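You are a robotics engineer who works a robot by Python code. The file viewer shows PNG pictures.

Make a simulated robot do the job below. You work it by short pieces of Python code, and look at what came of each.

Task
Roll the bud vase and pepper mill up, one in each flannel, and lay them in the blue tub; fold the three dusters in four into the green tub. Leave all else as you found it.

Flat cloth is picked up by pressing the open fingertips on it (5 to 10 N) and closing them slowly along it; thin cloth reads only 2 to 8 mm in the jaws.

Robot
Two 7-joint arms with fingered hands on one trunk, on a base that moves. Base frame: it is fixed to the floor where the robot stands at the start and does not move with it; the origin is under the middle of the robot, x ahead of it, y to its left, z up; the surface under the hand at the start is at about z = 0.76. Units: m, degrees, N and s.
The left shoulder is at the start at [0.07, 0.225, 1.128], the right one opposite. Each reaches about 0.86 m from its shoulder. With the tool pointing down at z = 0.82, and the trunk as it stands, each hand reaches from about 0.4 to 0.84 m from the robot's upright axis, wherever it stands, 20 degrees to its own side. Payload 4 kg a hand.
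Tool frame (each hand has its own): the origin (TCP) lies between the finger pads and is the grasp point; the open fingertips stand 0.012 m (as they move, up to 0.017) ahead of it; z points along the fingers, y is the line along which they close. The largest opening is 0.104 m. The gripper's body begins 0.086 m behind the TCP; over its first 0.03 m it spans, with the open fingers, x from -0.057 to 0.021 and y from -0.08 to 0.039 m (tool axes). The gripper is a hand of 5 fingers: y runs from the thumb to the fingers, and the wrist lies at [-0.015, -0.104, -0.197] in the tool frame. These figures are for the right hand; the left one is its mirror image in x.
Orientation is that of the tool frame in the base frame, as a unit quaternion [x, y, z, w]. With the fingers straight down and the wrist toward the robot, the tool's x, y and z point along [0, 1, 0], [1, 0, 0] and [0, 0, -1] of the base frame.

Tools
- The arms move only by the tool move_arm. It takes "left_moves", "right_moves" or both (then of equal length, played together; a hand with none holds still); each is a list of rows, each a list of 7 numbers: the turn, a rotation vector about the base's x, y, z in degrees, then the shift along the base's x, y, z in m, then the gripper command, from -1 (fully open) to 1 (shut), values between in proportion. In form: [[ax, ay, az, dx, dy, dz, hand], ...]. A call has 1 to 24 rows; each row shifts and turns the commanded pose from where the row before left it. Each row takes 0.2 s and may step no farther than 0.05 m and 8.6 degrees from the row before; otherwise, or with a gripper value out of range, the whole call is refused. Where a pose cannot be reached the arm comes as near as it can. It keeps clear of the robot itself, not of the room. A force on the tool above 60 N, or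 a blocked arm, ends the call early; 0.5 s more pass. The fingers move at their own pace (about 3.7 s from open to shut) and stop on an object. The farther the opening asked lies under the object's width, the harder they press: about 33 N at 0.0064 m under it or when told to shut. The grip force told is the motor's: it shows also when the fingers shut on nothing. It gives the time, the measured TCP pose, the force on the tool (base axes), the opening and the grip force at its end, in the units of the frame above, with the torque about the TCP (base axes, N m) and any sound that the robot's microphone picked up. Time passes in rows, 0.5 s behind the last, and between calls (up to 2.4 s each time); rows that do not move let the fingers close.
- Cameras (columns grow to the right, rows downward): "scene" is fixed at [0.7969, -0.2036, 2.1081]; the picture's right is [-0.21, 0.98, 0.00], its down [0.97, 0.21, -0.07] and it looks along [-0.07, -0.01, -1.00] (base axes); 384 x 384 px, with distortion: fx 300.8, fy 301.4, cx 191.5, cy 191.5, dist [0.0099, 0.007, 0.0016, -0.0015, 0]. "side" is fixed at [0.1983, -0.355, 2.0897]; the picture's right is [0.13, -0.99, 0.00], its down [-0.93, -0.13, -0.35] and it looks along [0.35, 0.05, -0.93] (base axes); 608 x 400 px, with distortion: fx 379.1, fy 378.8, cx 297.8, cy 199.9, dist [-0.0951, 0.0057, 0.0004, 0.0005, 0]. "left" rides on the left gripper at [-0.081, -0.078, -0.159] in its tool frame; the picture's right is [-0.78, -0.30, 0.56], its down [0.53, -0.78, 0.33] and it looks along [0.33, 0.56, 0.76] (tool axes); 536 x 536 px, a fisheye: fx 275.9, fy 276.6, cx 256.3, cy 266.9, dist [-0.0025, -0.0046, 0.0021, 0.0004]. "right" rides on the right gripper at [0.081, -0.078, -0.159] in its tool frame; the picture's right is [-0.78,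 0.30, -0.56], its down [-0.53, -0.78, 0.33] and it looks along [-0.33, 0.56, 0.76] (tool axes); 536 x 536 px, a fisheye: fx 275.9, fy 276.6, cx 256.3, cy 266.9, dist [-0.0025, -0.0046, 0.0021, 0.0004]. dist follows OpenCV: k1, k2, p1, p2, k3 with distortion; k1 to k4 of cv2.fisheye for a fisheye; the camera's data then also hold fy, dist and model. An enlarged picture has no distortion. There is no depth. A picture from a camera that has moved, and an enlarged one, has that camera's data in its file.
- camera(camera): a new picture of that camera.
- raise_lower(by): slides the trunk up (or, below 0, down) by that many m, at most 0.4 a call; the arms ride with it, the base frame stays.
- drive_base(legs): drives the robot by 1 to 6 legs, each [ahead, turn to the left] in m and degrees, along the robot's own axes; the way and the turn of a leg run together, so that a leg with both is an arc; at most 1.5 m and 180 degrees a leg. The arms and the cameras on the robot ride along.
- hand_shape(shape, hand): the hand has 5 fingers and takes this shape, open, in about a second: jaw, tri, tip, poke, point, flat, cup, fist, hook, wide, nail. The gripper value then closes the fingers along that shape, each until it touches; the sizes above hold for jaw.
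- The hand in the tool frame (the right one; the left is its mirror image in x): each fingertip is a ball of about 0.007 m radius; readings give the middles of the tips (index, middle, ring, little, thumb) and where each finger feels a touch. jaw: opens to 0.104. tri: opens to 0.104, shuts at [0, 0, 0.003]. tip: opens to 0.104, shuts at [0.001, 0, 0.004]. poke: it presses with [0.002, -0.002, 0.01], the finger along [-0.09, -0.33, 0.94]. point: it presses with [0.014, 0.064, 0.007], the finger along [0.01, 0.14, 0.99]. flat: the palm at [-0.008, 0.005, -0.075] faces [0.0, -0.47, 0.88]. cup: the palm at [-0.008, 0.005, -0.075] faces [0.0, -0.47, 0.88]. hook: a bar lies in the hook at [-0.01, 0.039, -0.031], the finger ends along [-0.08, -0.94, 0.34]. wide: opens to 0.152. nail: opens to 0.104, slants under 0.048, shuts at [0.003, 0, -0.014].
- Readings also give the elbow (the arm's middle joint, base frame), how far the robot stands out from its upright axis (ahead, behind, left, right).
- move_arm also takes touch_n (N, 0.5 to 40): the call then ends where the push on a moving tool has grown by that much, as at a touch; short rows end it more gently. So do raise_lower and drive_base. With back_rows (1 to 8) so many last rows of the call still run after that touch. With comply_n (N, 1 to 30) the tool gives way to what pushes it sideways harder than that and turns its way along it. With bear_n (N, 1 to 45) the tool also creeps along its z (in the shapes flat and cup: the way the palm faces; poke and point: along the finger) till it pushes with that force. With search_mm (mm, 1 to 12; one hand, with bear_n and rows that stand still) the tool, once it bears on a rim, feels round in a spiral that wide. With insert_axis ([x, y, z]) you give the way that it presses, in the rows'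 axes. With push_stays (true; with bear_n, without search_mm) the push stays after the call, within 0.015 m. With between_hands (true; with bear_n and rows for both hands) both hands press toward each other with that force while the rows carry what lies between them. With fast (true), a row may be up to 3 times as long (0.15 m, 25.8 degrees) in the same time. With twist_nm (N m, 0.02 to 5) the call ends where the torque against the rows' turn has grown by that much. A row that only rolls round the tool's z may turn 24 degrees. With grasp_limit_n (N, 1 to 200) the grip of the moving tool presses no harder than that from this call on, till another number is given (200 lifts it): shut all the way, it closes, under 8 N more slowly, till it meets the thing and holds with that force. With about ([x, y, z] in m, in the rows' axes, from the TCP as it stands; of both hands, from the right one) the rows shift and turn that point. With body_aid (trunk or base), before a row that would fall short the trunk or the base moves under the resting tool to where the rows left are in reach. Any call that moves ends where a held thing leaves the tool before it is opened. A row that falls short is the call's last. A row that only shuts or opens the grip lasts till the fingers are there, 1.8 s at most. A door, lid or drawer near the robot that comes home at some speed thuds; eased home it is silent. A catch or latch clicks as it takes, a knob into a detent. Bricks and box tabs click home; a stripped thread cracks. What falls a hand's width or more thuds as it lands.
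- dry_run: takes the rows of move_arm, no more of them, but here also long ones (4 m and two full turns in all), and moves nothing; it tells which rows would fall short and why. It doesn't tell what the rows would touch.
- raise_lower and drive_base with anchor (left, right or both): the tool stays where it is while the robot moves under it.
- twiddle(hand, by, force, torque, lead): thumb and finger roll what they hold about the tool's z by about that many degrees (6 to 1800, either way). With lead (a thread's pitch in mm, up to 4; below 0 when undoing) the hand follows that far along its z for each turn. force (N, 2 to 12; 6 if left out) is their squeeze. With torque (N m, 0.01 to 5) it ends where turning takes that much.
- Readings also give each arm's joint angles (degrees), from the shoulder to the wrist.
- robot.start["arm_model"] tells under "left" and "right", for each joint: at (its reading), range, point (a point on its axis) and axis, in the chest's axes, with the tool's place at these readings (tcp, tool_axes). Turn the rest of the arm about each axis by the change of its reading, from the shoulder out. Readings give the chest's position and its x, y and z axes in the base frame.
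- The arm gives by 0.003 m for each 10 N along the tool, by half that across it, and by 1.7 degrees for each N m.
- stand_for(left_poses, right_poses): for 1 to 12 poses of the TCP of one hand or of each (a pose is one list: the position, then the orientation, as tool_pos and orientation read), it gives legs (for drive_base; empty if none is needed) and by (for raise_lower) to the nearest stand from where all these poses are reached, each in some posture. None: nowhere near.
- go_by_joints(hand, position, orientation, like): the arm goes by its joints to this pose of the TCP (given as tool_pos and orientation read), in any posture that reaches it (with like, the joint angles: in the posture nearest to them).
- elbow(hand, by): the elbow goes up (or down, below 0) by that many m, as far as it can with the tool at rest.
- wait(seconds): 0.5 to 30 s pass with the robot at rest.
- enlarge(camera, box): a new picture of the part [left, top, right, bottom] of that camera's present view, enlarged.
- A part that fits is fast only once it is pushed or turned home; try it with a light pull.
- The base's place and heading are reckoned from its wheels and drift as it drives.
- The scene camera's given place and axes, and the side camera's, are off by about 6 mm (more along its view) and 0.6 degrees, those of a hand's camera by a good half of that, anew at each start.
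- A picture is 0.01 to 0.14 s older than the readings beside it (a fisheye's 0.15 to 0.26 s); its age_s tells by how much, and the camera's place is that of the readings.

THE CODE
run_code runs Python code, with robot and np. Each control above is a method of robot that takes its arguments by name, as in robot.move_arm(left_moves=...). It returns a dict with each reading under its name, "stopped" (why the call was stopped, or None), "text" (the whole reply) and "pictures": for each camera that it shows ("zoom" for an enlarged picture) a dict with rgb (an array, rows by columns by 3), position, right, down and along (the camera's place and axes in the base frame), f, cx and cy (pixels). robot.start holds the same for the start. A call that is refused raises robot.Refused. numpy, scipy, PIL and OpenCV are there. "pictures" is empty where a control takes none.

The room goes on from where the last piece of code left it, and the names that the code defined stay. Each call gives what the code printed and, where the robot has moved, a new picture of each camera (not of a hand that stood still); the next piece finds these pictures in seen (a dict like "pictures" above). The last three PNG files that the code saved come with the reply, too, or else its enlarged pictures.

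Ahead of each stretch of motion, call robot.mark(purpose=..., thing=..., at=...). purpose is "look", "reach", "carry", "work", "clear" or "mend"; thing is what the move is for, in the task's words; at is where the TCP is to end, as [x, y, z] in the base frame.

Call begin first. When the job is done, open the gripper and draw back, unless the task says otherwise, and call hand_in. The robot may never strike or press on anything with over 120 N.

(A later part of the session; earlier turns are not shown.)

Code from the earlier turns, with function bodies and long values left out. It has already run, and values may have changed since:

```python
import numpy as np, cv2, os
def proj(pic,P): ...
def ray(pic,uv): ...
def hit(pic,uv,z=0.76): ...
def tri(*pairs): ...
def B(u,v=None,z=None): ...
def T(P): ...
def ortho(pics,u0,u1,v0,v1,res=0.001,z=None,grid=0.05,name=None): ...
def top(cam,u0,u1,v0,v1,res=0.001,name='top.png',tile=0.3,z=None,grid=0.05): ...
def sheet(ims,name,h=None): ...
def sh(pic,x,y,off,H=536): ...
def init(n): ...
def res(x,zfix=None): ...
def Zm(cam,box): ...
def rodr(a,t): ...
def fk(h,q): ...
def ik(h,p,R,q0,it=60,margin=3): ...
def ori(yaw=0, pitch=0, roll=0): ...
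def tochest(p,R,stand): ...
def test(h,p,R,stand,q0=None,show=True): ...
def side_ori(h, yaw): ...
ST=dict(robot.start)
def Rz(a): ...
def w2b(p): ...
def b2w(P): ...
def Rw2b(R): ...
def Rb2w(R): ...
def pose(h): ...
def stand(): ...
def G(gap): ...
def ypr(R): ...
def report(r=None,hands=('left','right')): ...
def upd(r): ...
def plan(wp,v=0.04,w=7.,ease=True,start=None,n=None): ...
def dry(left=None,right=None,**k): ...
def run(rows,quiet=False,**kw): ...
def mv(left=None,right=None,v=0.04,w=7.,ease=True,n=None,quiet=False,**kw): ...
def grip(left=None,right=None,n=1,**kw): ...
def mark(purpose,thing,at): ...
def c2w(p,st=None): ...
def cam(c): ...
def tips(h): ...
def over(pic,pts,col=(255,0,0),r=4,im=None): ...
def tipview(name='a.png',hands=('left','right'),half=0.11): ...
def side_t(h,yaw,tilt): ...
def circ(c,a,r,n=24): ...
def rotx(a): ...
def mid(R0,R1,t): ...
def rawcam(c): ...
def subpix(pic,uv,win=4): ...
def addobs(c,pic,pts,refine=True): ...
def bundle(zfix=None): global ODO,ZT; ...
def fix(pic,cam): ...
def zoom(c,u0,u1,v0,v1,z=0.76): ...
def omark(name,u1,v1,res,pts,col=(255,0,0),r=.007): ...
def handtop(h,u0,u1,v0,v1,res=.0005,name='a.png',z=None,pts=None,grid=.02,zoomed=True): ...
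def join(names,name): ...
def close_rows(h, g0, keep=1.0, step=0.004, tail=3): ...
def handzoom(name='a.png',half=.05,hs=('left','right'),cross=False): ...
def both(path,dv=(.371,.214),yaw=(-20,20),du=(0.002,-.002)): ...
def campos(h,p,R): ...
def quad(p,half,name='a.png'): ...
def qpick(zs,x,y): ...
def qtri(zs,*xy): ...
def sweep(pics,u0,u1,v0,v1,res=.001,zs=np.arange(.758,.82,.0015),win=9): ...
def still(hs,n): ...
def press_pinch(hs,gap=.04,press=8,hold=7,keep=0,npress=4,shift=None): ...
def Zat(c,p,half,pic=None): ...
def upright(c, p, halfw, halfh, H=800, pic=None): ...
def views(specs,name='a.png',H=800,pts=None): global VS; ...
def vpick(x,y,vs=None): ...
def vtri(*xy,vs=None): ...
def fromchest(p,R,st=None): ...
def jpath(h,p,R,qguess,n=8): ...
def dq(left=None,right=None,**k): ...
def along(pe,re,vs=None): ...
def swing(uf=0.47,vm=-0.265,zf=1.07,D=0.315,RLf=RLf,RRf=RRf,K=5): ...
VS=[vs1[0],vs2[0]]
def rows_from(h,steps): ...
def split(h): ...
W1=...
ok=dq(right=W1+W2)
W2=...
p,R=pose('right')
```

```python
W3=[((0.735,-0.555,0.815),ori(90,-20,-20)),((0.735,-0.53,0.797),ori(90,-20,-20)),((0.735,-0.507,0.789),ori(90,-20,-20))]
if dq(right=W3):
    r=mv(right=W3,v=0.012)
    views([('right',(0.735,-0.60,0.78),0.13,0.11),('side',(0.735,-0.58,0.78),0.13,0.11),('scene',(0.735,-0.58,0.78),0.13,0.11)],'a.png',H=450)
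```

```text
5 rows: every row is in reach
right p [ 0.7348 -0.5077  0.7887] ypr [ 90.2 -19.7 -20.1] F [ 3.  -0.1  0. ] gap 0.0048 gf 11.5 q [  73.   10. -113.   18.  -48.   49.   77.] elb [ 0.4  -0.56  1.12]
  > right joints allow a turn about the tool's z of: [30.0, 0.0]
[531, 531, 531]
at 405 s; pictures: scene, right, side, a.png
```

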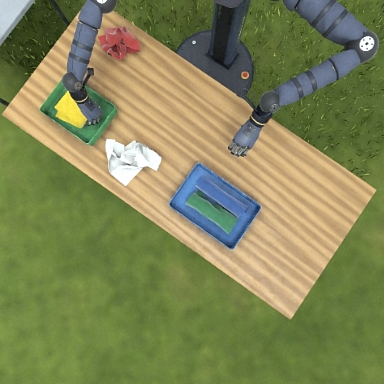

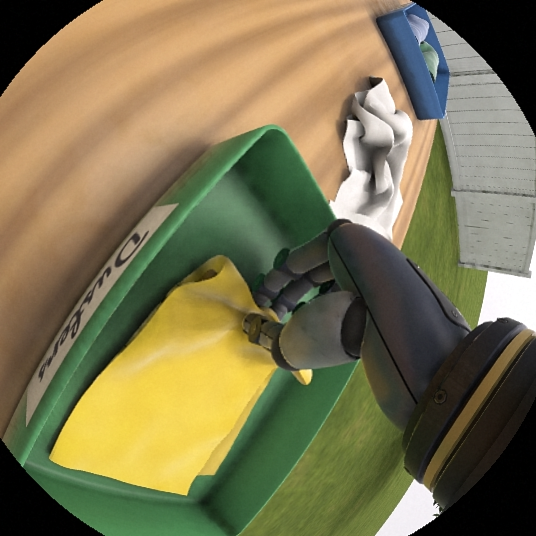

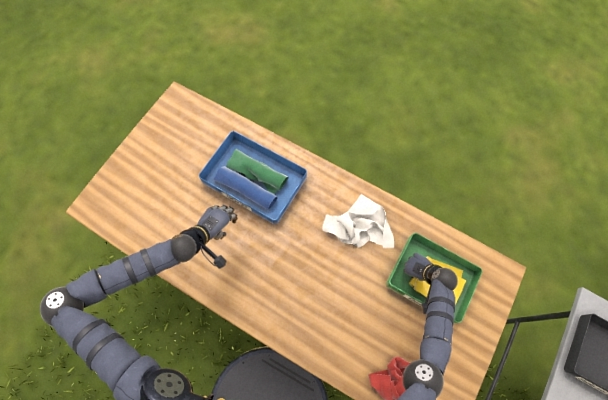

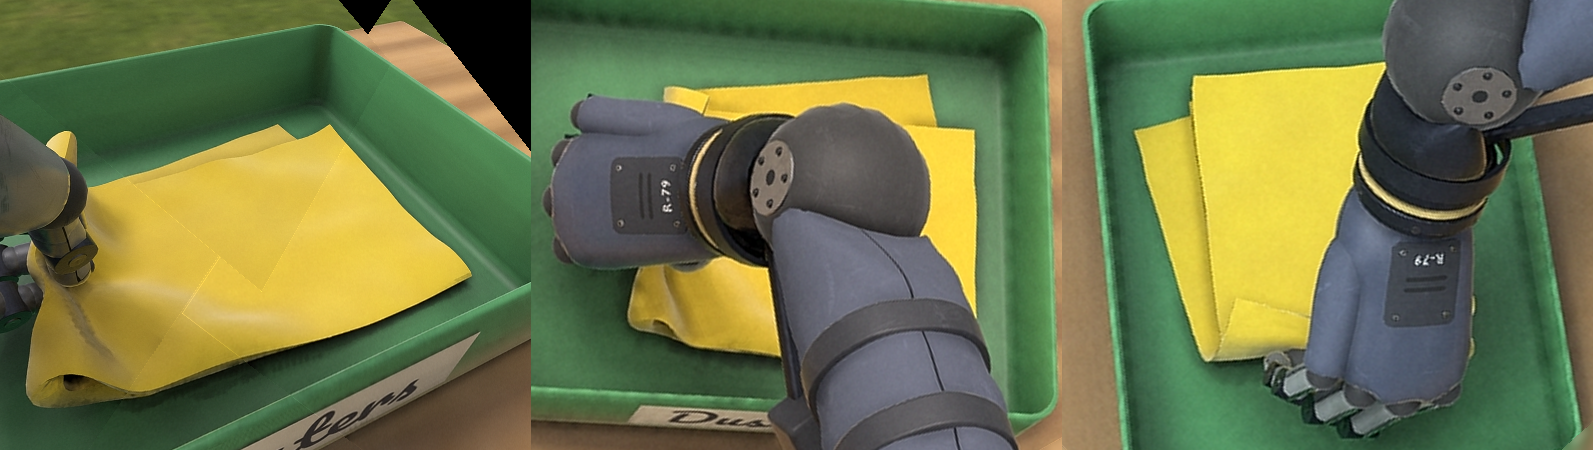

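```python
p,R=pose('right'); g=G(0.03)
mark('clear','yellow duster',p+[-0.03,0.01,0.10])
r=mv(right=[(p+[0,0.0,0.003],ori(90,-14,-20),g)],n=6,quiet=True)
r=mv(right=[(p+[0,0.006,0.03],ori(90,-6,-20),g),(p+[-0.03,0.012,0.11],ori(80,0,-18),g)],v=0.025)
views([('right',(0.735,-0.58,0.78),0.13,0.11),('side',(0.735,-0.58,0.78),0.13,0.11),('scene',(0.735,-0.58,0.78),0.13,0.11)],'a.png',H=450)
```

```text
right p [ 0.704  -0.4953  0.8987] ypr [ 79.9   0.3 -17.8] F [ 0.7  1.8 -1.3] gap 0.0304 gf 0.1 q [  87.   34. -114.   59.  -43.   37.   96.] elb [ 0.37 -0.69  1.21]
  > right joints allow a turn about the tool's z of: [30.0, -40.0]
[531, 531, 531]
at 409 s; pictures: scene, right, side, a.png
```

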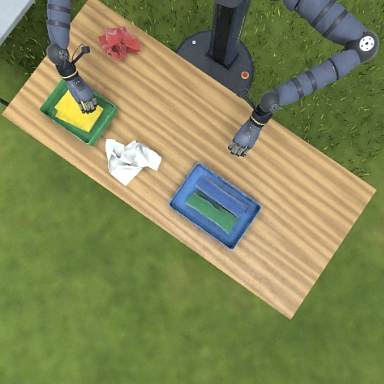

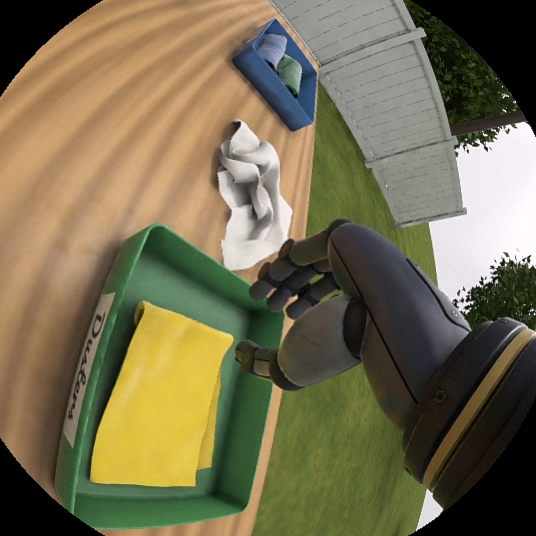

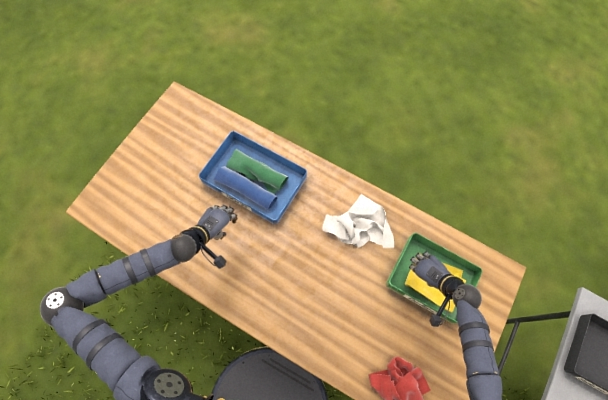

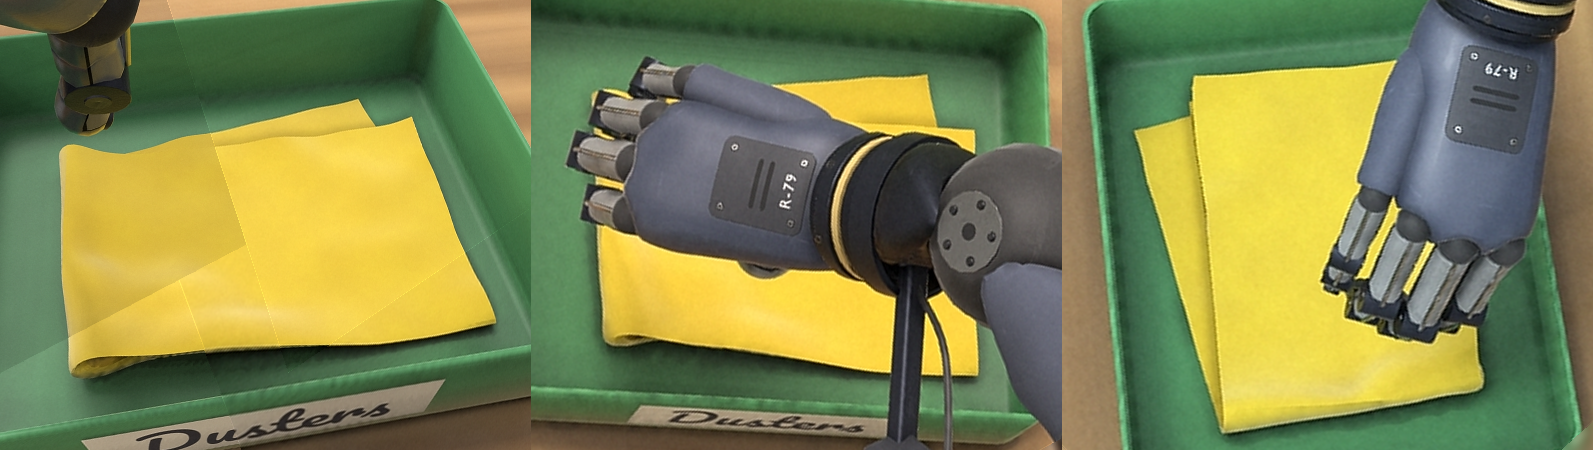

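```python
top('scene',0.66,0.93,-0.43,-0.10,res=0.00035,name='a.png',tile=0.17)
top('side',0.66,0.93,-0.43,-0.10,res=0.00035,name='b.png',tile=0.17)
views([('right',(0.78,-0.27,0.775),0.14,0.08),('left',(0.78,-0.27,0.775),0.14,0.08)],'c.png',H=450)
```

```text
[787, 787]
at 409 s; pictures: a.png, b.png, c.png
```

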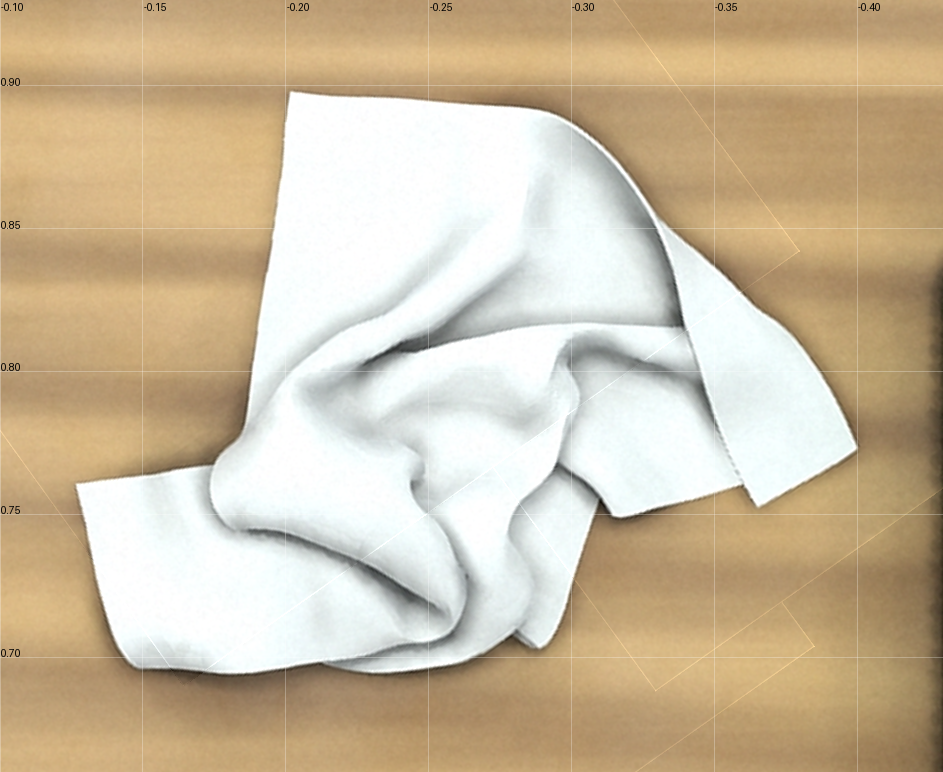

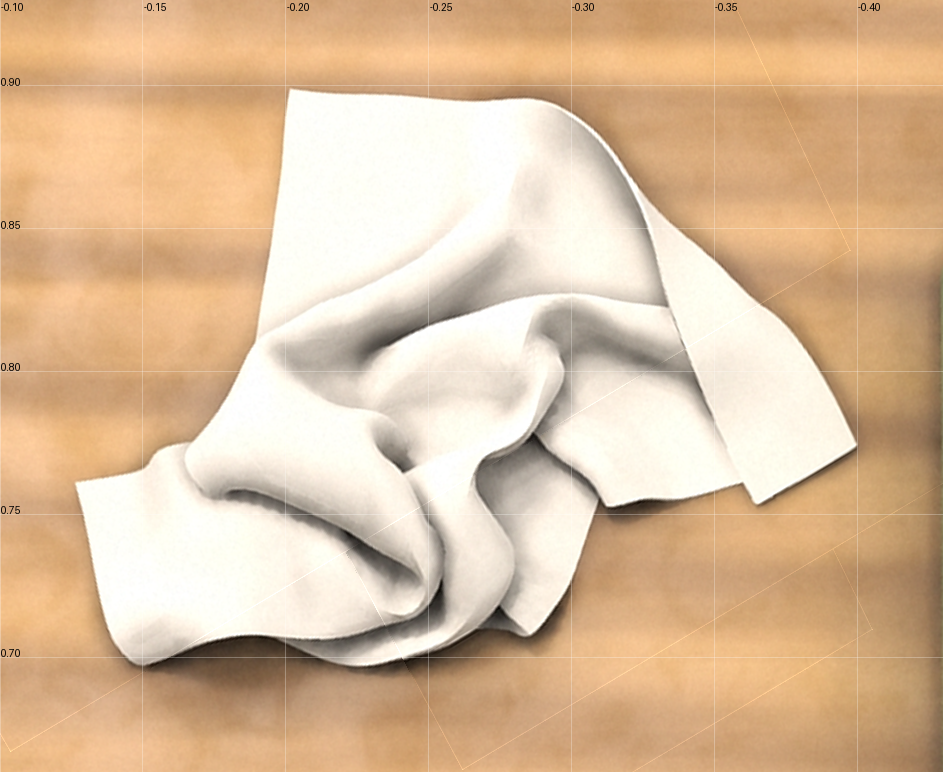

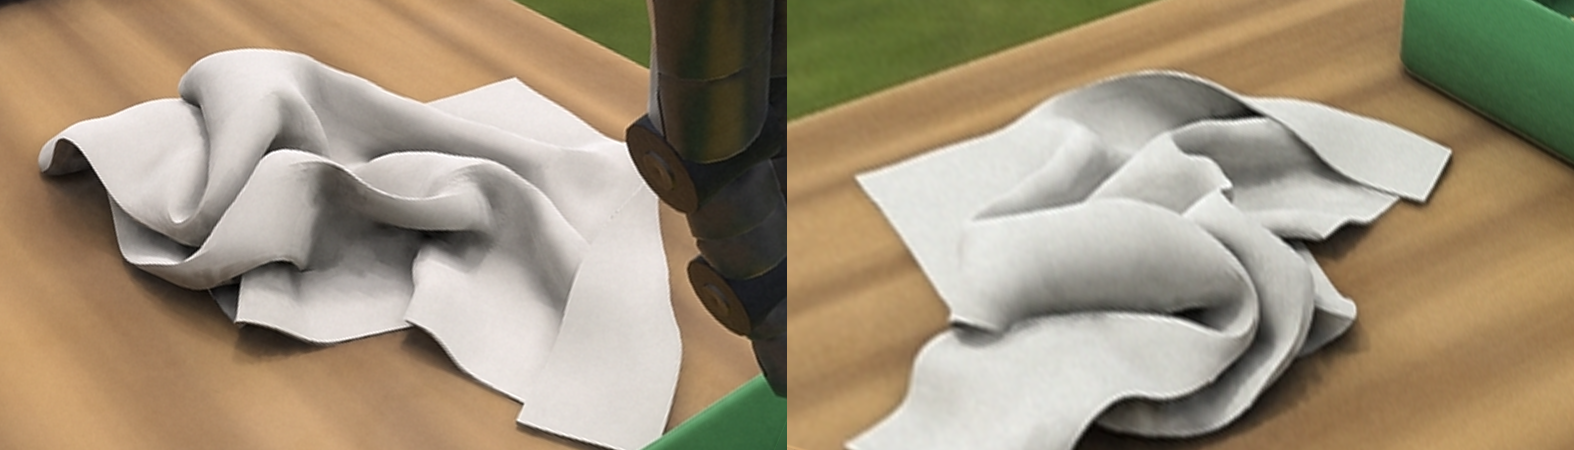

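```python
print(ST['left_fingertips'])
for ro in (8,-8):
    R=ori(12,2,ro); print(ro,[round(float((R@np.array(t))[2]),4) for t in ST['left_fingertips']])
L=[((0.62,-0.03,0.93),ori(8,6,4),G(0.032)),((0.725,-0.143,0.83),ori(12,3,6),G(0.032))]
Rr=[((0.62,-0.52,0.95),ori(60,8,-10)),((0.53,-0.53,0.97),ori(35,15,0))]
dq(L+[((0.735,-0.148,0.773),ori(12,3,6))],Rr+[Rr[-1]])
test('left',(0.735,-0.148,0.773),ori(12,3,6),stand(),ST['left_joint angles'])
```

```text
[[-0.0066, 0.0251, 0.0046], [0.0107, 0.0234, 0.0048], [0.0285, 0.025, 0.0001], [0.0423, 0.0269, -0.0119], [0.0004, -0.0259, 0.0032]]
8 [-0.0046, -0.0024, 0.0047, 0.0186, -0.004]
-8 [-0.0028, -0.0054, -0.0032, 0.0068, -0.0041]
12 rows: every row is in reach
left [ 0.735 -0.148  0.773] err 0.000 mar 28 [ 57.   5. -64.  36.  16. -51.  54.] elbow [0.35 0.24 1.05] wrist [0.62 0.11 0.97]
at 409 s; pictures: scene, side
```

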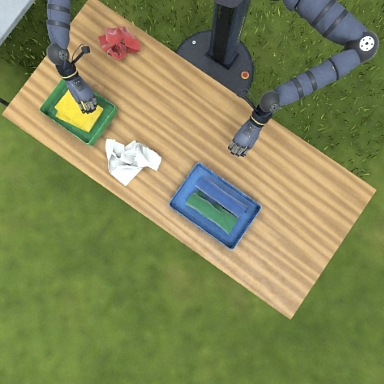

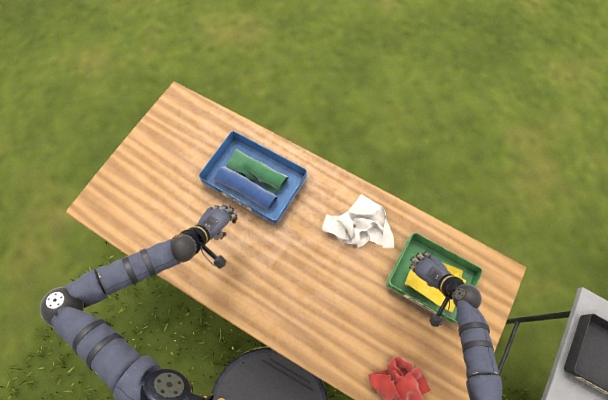

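```python
L=[((0.62,-0.03,0.93),ori(8,6,3),G(0.035)),((0.725,-0.141,0.825),ori(12,2.3,5),G(0.035))]
mark('reach','white duster',(0.735,-0.147,0.773))
r=mv(L,Rr,v=0.035)
views([('left',(0.735,-0.15,0.765),0.06,0.05),('scene',(0.735,-0.15,0.765),0.06,0.05)],'a.png',H=600)
handtop('left',0.68,0.79,-0.21,-0.10,res=0.00015,name='b.png',z=0.761)
top('scene',0.62,0.86,-0.72,-0.42,res=0.0005,name='c.png',z=0.768)
```

```text
left p [ 0.7252 -0.1411  0.8252] ypr [11.8  2.3  5.1] F [-1.7 -0.9 -1.5] gap 0.0352 gf 0.0 q [ 58.  13. -63.  53.  20. -61.  53.] elb [ 0.35 -0.02  1.06]
right p [ 0.5302 -0.5307  0.97  ] ypr [35.  15.1 -0.4] F [ 1.2 -0.1 -0.4] gap 0.0304 gf 0.1 q [  15.   13.   13.  120. -137.   91.  154.] elb [ 0.19 -0.61  0.92]
  > left joints allow a turn about the tool's z of: [60.0, -40.0]
  > right joints allow a turn about the tool's z of: [20.0, -360.0]
[719, 720]
at 414 s; pictures: scene, right, left, side, a.png, b.png, c.png
```

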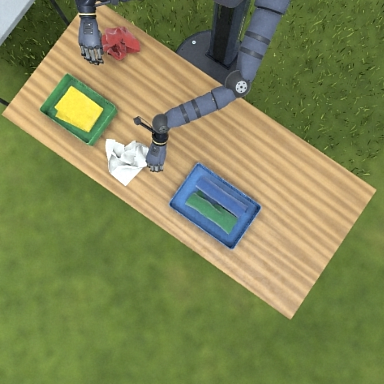

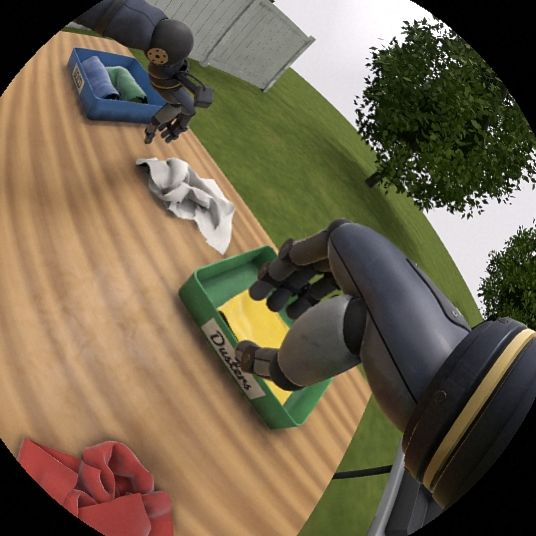

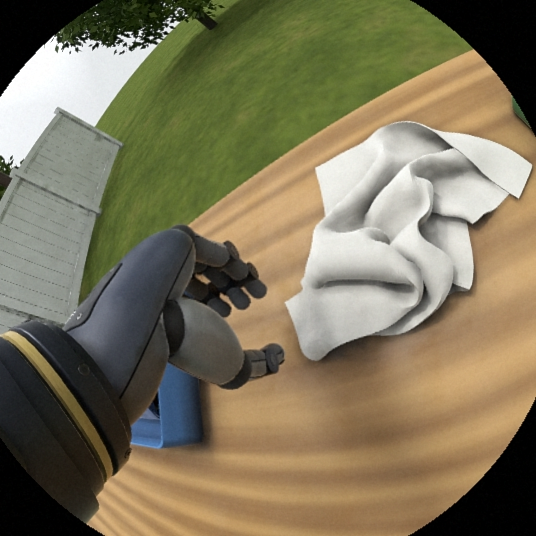

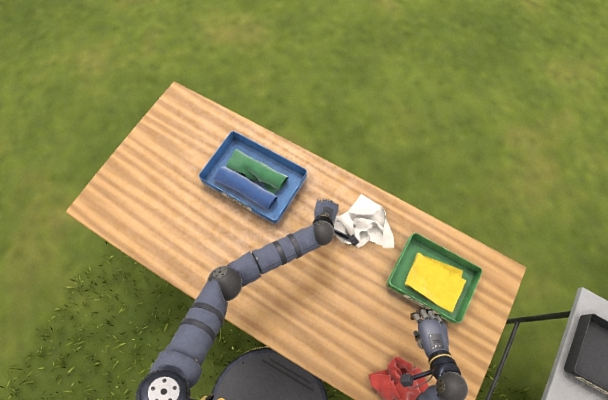

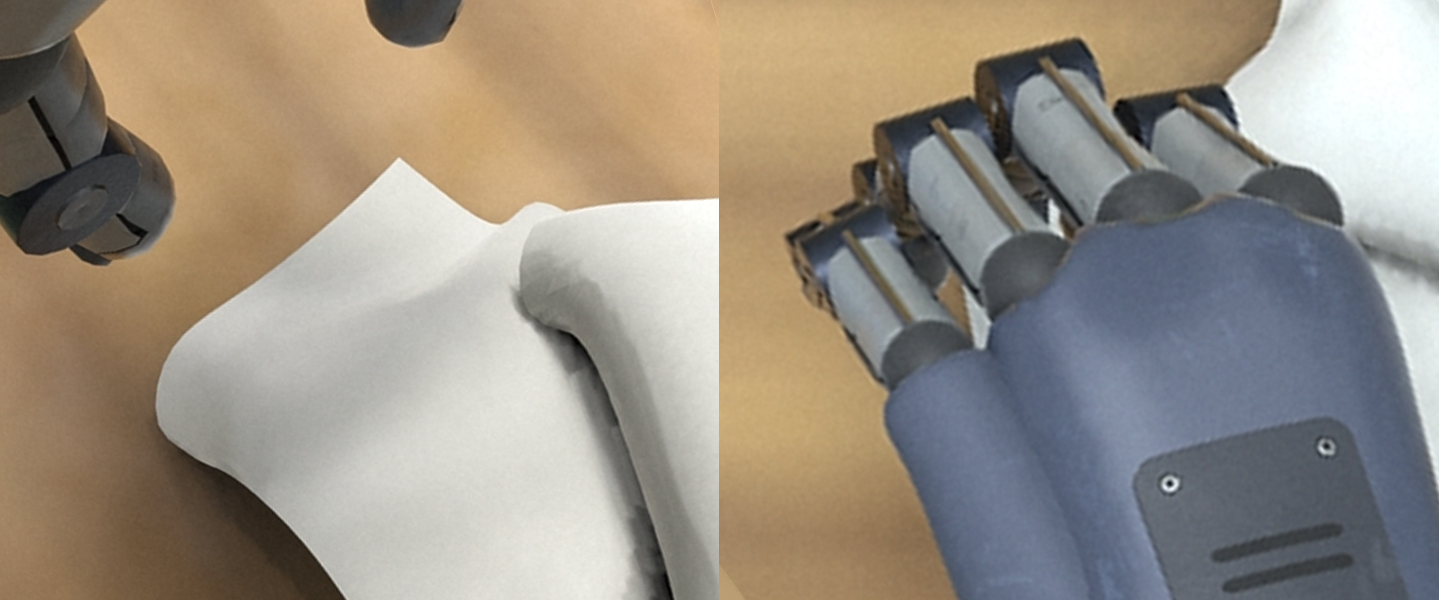

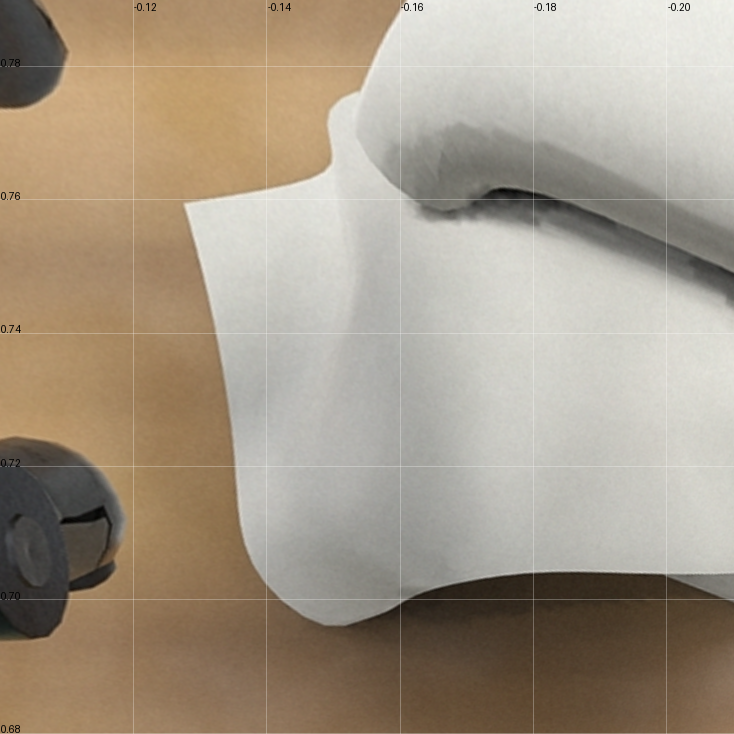

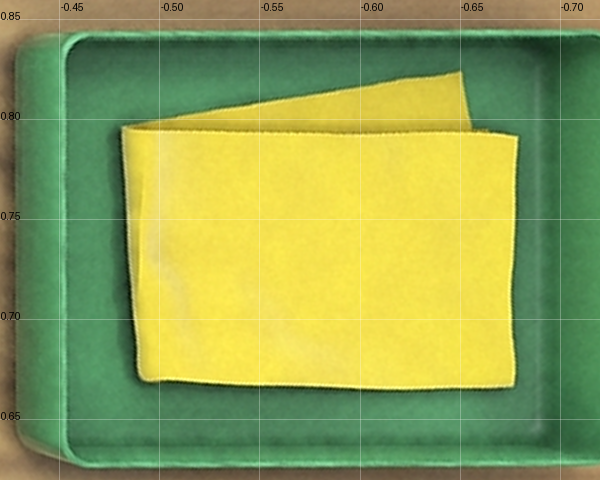

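```python
print(tips('left')[:,2])
r=mv(left=[((0.735,-0.143,0.795),ori(12,1.5,5),G(0.031)),((0.7365,-0.144,0.777),ori(12,1.5,5),G(0.031))],v=0.012,quiet=True)
r=run(still(['left'],4),bear_n=8)
split('left'); print(ST['left_fingertips']); print(tips('left'))
views([('left',(0.735,-0.15,0.77),0.05,0.04),('right',(0.735,-0.15,0.77),0.05,0.04)],'a.png',H=600)
```

```text
[0.821  0.8223 0.8286 0.8419 0.821 ]
left p [ 0.7368 -0.1441  0.7726] ypr [11.6  1.7  4.8] F [-3.9 -0.6  6.1] gap 0.0323 gf 0.0 q [ 57.   5. -63.  34.  20. -49.  50.] elb [ 0.35 -0.06  1.06]
  > left_touch: [-, -, -, -, [-0.0027, -0.0278, 0.0122]]
  > left joints allow a turn about the tool's z of: [30.0, -20.0]
F [-3.9 -0.6  6.1] torque tool [-0.328 -0.113 -0.141] touch [False, False, False, False, True] gap 0.0323
[[-0.0058, 0.0229, 0.004], [0.0107, 0.0218, 0.0045], [0.0267, 0.0234, 0.0], [0.042, 0.024, -0.012], [0.0002, -0.0237, 0.0034]]
[[ 0.7604 -0.1448  0.7688]
 [ 0.756  -0.1289  0.7697]
 [ 0.7543 -0.1134  0.7755]
 [ 0.7516 -0.0994  0.7888]
 [ 0.7136 -0.1484  0.7685]]
[750, 750]
at 417 s; pictures: scene, left, side, a.png
```

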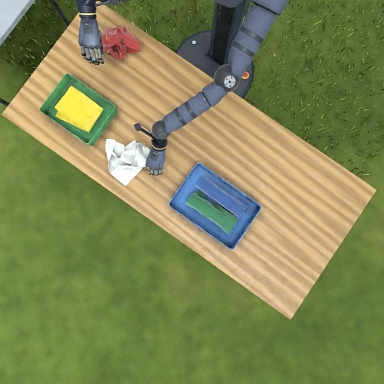

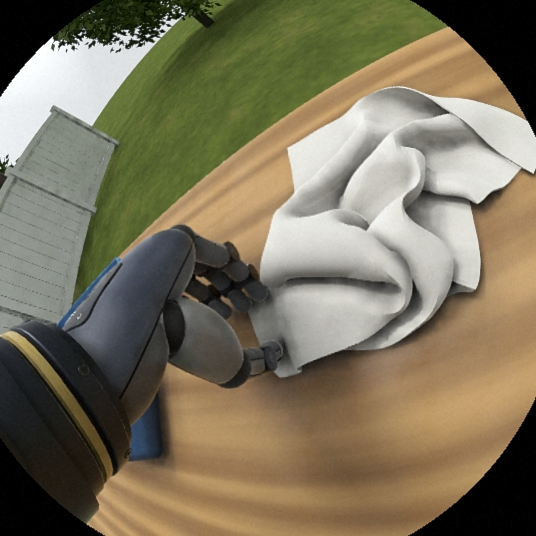

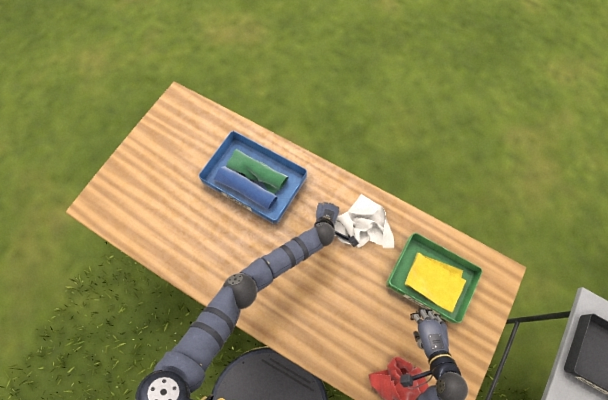

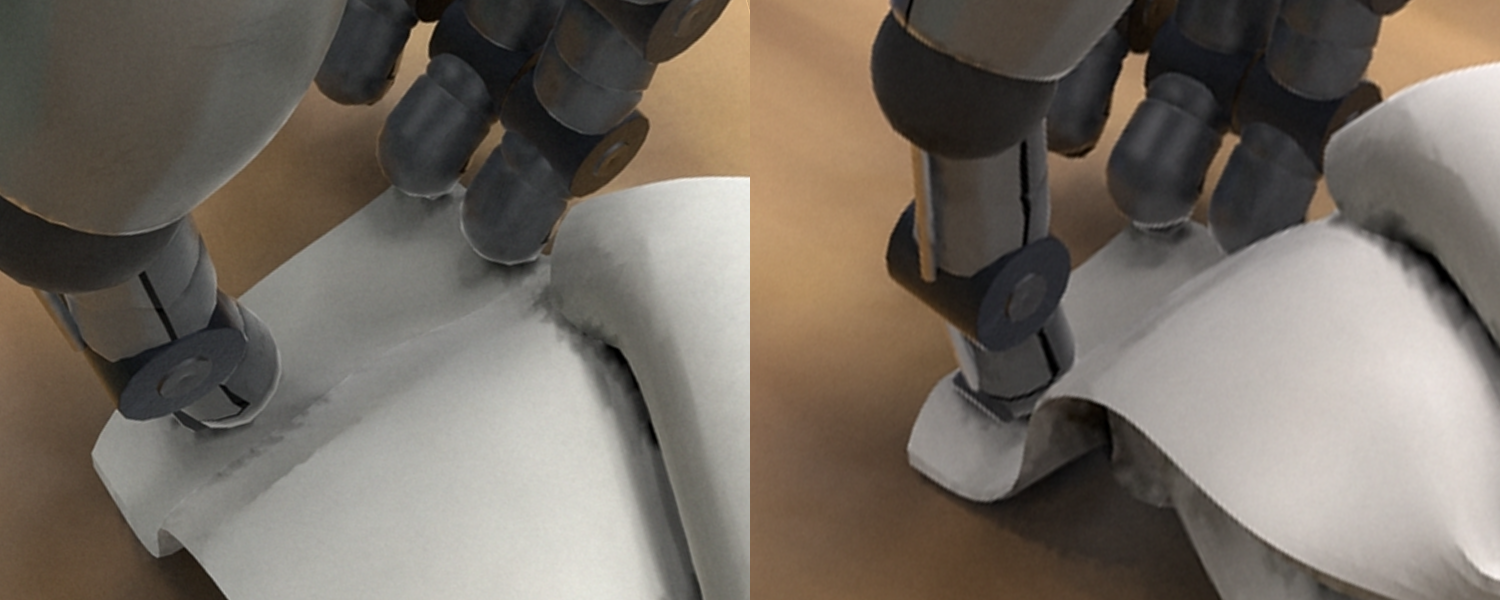

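```python
mark('work','white duster',pose('left')[0])
rows=close_rows('left',0.031,keep=0,step=.003)
Rd=plan({'left':[(None,ori(12,0.6,5))]},n=1)['left']
rows[:1,:3]+=Rd[:,:3]
r=run({'left':rows},bear_n=7,grasp_limit_n=20)
split('left'); print(ST['left_fingertips']); print(tips('left'))
views([('left',(0.735,-0.15,0.77),0.05,0.04),('right',(0.735,-0.15,0.77),0.05,0.04)],'a.png',H=600)
```

```text
left p [ 0.7374 -0.1438  0.7724] ypr [12.3  0.9  4.9] F [-2.7  0.5  8.6] gap 0.0022 gf 20.2 q [ 58.   4. -62.  31.  20. -49.  49.] elb [ 0.36 -0.07  1.06]
  > left_touch: [[-0.0091, 0.0109, 0.0121], -, -, -, -]
  > left joints allow a turn about the tool's z of: [30.0, -10.0]
F [-2.7  0.5  8.6] torque tool [-0.352 -0.107 -0.052] touch [True, False, False, False, False] gap 0.0022
[[-0.0043, 0.0115, 0.0045], [0.0114, 0.0052, 0.002], [0.0277, 0.0055, -0.0006], [0.0426, 0.0074, -0.0124], [-0.0001, -0.0008, 0.0005]]
[[ 0.7496 -0.1452  0.7677]
 [ 0.7401 -0.1315  0.7715]
 [ 0.7369 -0.1158  0.7754]
 [ 0.7356 -0.1019  0.7885]
 [ 0.7367 -0.1441  0.7719]]
[750, 750]
at 421 s; pictures: scene, left, side, a.png
```

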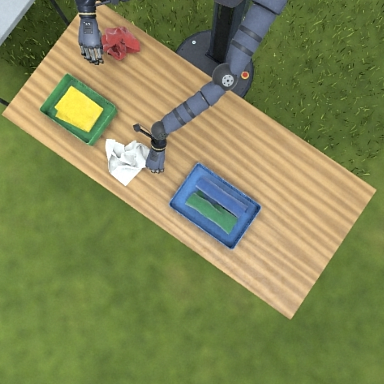

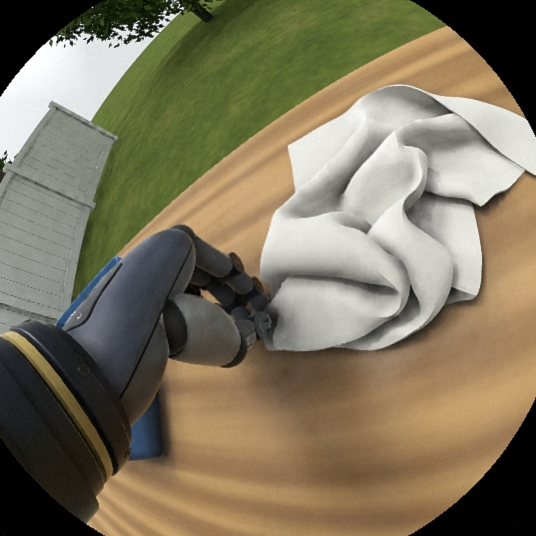

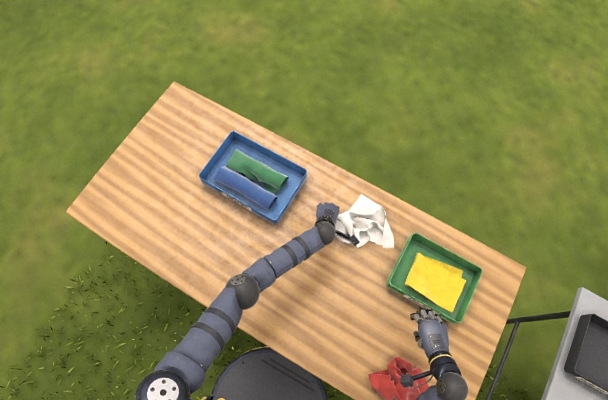

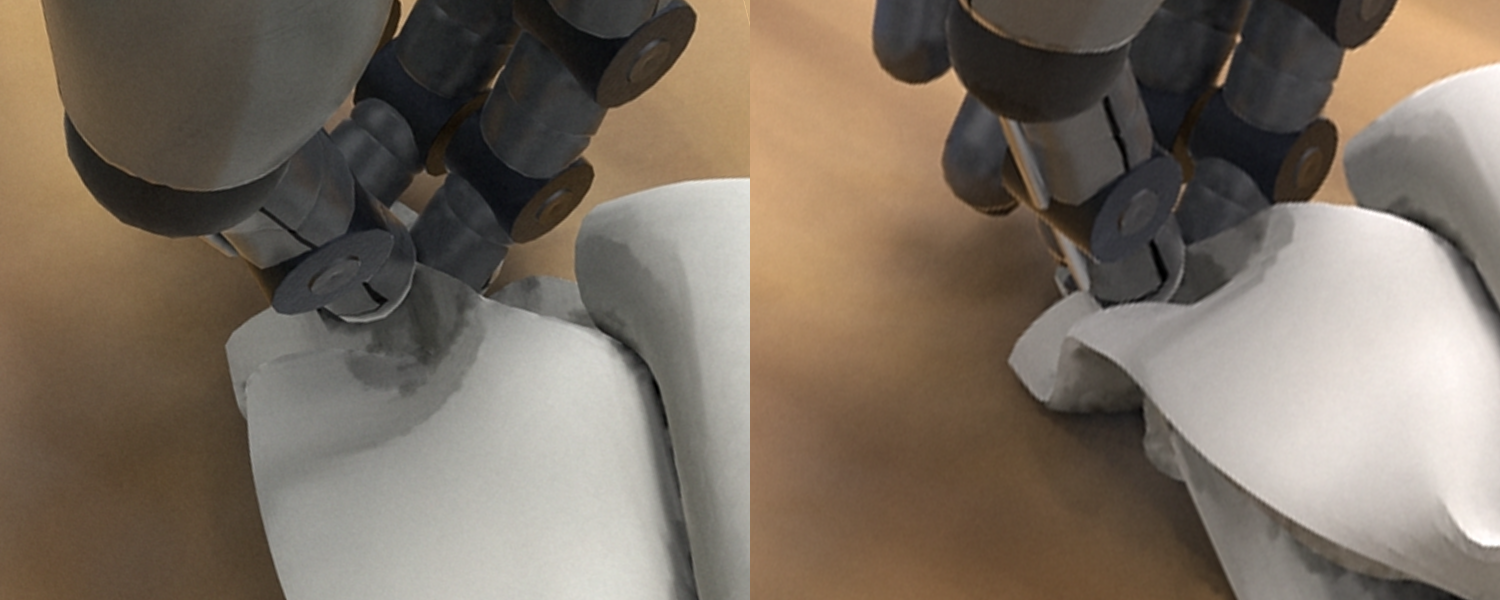

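```python
p,R=pose('left')
mark('work','white duster',(0.62,-0.27,1.235))
r=mv(left=[(p+[-0.004,0.004,0.02],None),(p+[-0.015,0.012,0.07],ori(12,6,3))],v=0.011)
print(ST['left_fingertips'])
p,R=pose('left')
views([('left',p+[0,0,-0.015],0.06,0.05),('right',p+[0,-0.01,-0.015],0.06,0.05)],'a.png',H=600)
```

```text
STOPPED: stopped in row 5 (left hand): the held thing left the tool; the commanded pose is now the measured one
left p [ 0.7284 -0.1359  0.8059] ypr [12.4  2.5  4.5] F [-1.6  0.2  0.5] gap 0.0009 gf 20.3 q [ 56.  12. -62.  49.  19. -58.  52.] elb [ 0.34 -0.02  1.05]
  > left joints allow a turn about the tool's z of: [60.0, -40.0]
  > stopped in row 5 (left hand): the held thing left the tool; the commanded pose is now the measured one
[[-0.0075, 0.0086, 0.0034], [0.0125, 0.0044, 0.0022], [0.0268, 0.0034, -0.0002], [0.0418, 0.0042, -0.0124], [0.0011, 0.0065, -0.0023]]
[719, 720]
at 422 s; pictures: scene, left, side, a.png
```

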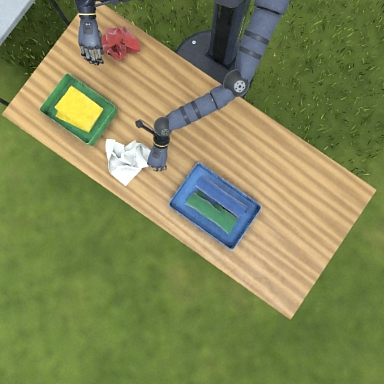

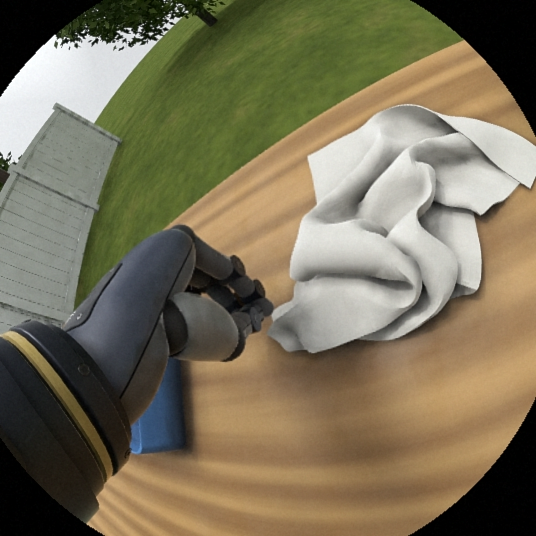

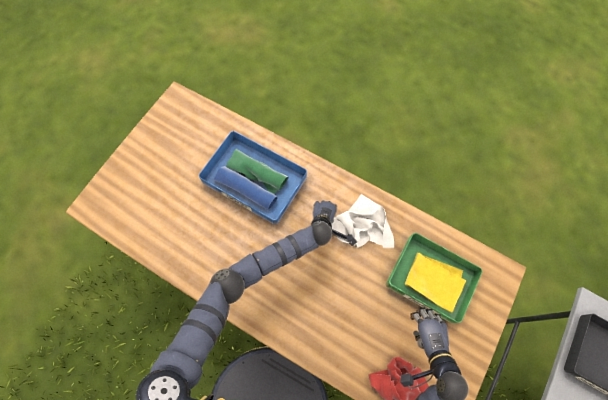

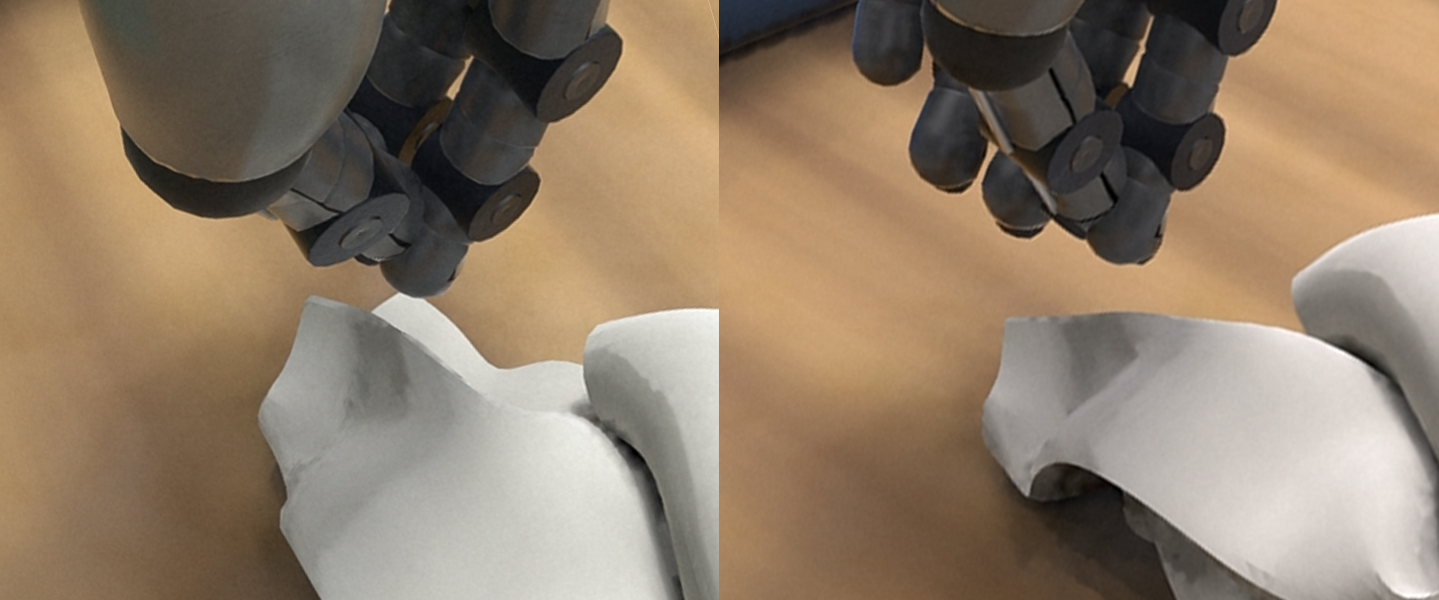

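```python
print('ridge top left'); vtri((308,297),(1006,319))
print('edge kink1'); vtri((260,410),(982,425))
print('edge kink2'); vtri((288,490),(1030,497))
print('arch edge top'); vtri((281,520),(1060,463))
print('ridge right'); vtri((400,325),(1130,315))
print('arch far'); vtri((575,415),(1300,335))
lv=VS[0]
for xy in [(400,293),(380,308),(490,368),(560,362)]:
    d=ray(lv,np.array(xy,float)); o=lv['position']; P=o+d*(0.762-o[2])/d[2]; print(xy,np.round(T(P),4))
handtop('left',0.68,0.79,-0.22,-0.10,res=0.00015,name='b.png',z=0.765)
```

```text
ridge top left
[ 0.7261 -0.1263  0.7802] [0.0026 0.0026]
edge kink1
[ 0.7103 -0.1379  0.7711] [0.0028 0.0028]
edge kink2
[ 0.7094 -0.1506  0.7633] [0.0032 0.0032]
arch edge top
[ 0.7027 -0.1644  0.7802] [0.0042 0.0042]
ridge right
[ 0.7362 -0.1441  0.7853] [0.0043 0.0043]
arch far
[ 0.7502 -0.1726  0.7874] [0.0028 0.0028]
(400, 293) [ 0.7473 -0.119   0.762 ]
(380, 308) [ 0.742  -0.1202  0.762 ]
(490, 368) [ 0.7528 -0.1427  0.762 ]
(560, 362) [ 0.7651 -0.148   0.762 ]
at 422 s; pictures: b.png
```

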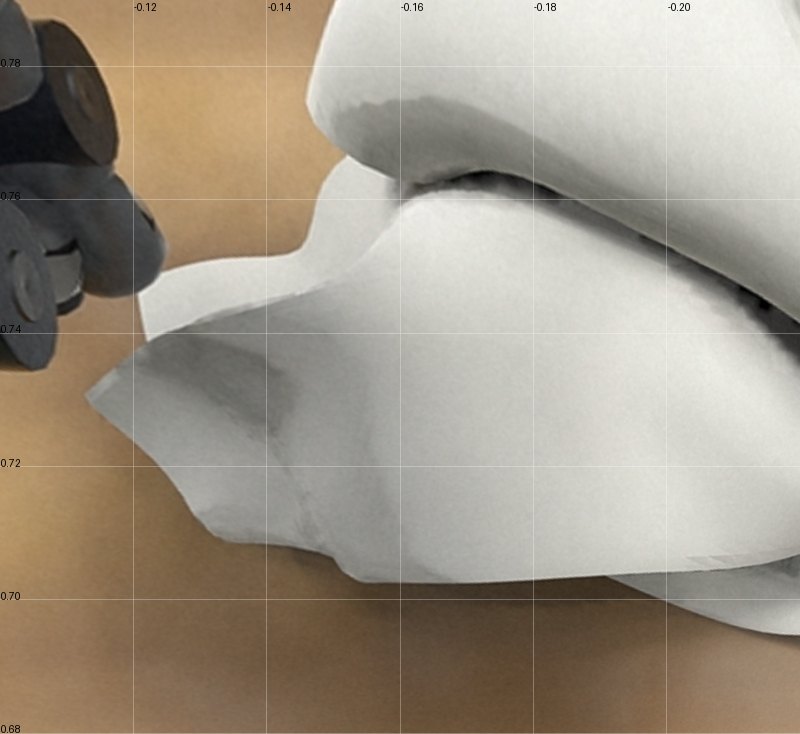

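```python
mark('mend','white duster',(0.733,-0.141,0.7735))
g=G(0.024)
r=mv(left=[((0.732,-0.140,0.806),ori(21,2.5,5),g)],n=5,quiet=True)
r=mv(left=[((0.7335,-0.141,0.7735),ori(21,2.5,5),g)],n=4)
print(tips('left'))
views([('left',(0.735,-0.145,0.775),0.05,0.04),('right',(0.735,-0.145,0.775),0.05,0.04)],'a.png',H=600)
```

```text
left p [ 0.7336 -0.1419  0.7739] ypr [21.   2.5  4.9] F [-1.6  0.9  2.3] gap 0.0238 gf 0.1 q [ 57.   3. -61.  32.  13. -55.  61.] elb [ 0.35 -0.07  1.06]
  > left joints allow a turn about the tool's z of: [50.0, -10.0]
[[ 0.754  -0.1398  0.77  ]
 [ 0.747  -0.1244  0.7716]
 [ 0.7431 -0.1088  0.7769]
 [ 0.7376 -0.0963  0.7908]
 [ 0.7147 -0.1466  0.7701]]
[750, 750]
at 425 s; pictures: scene, left, side, a.png
```

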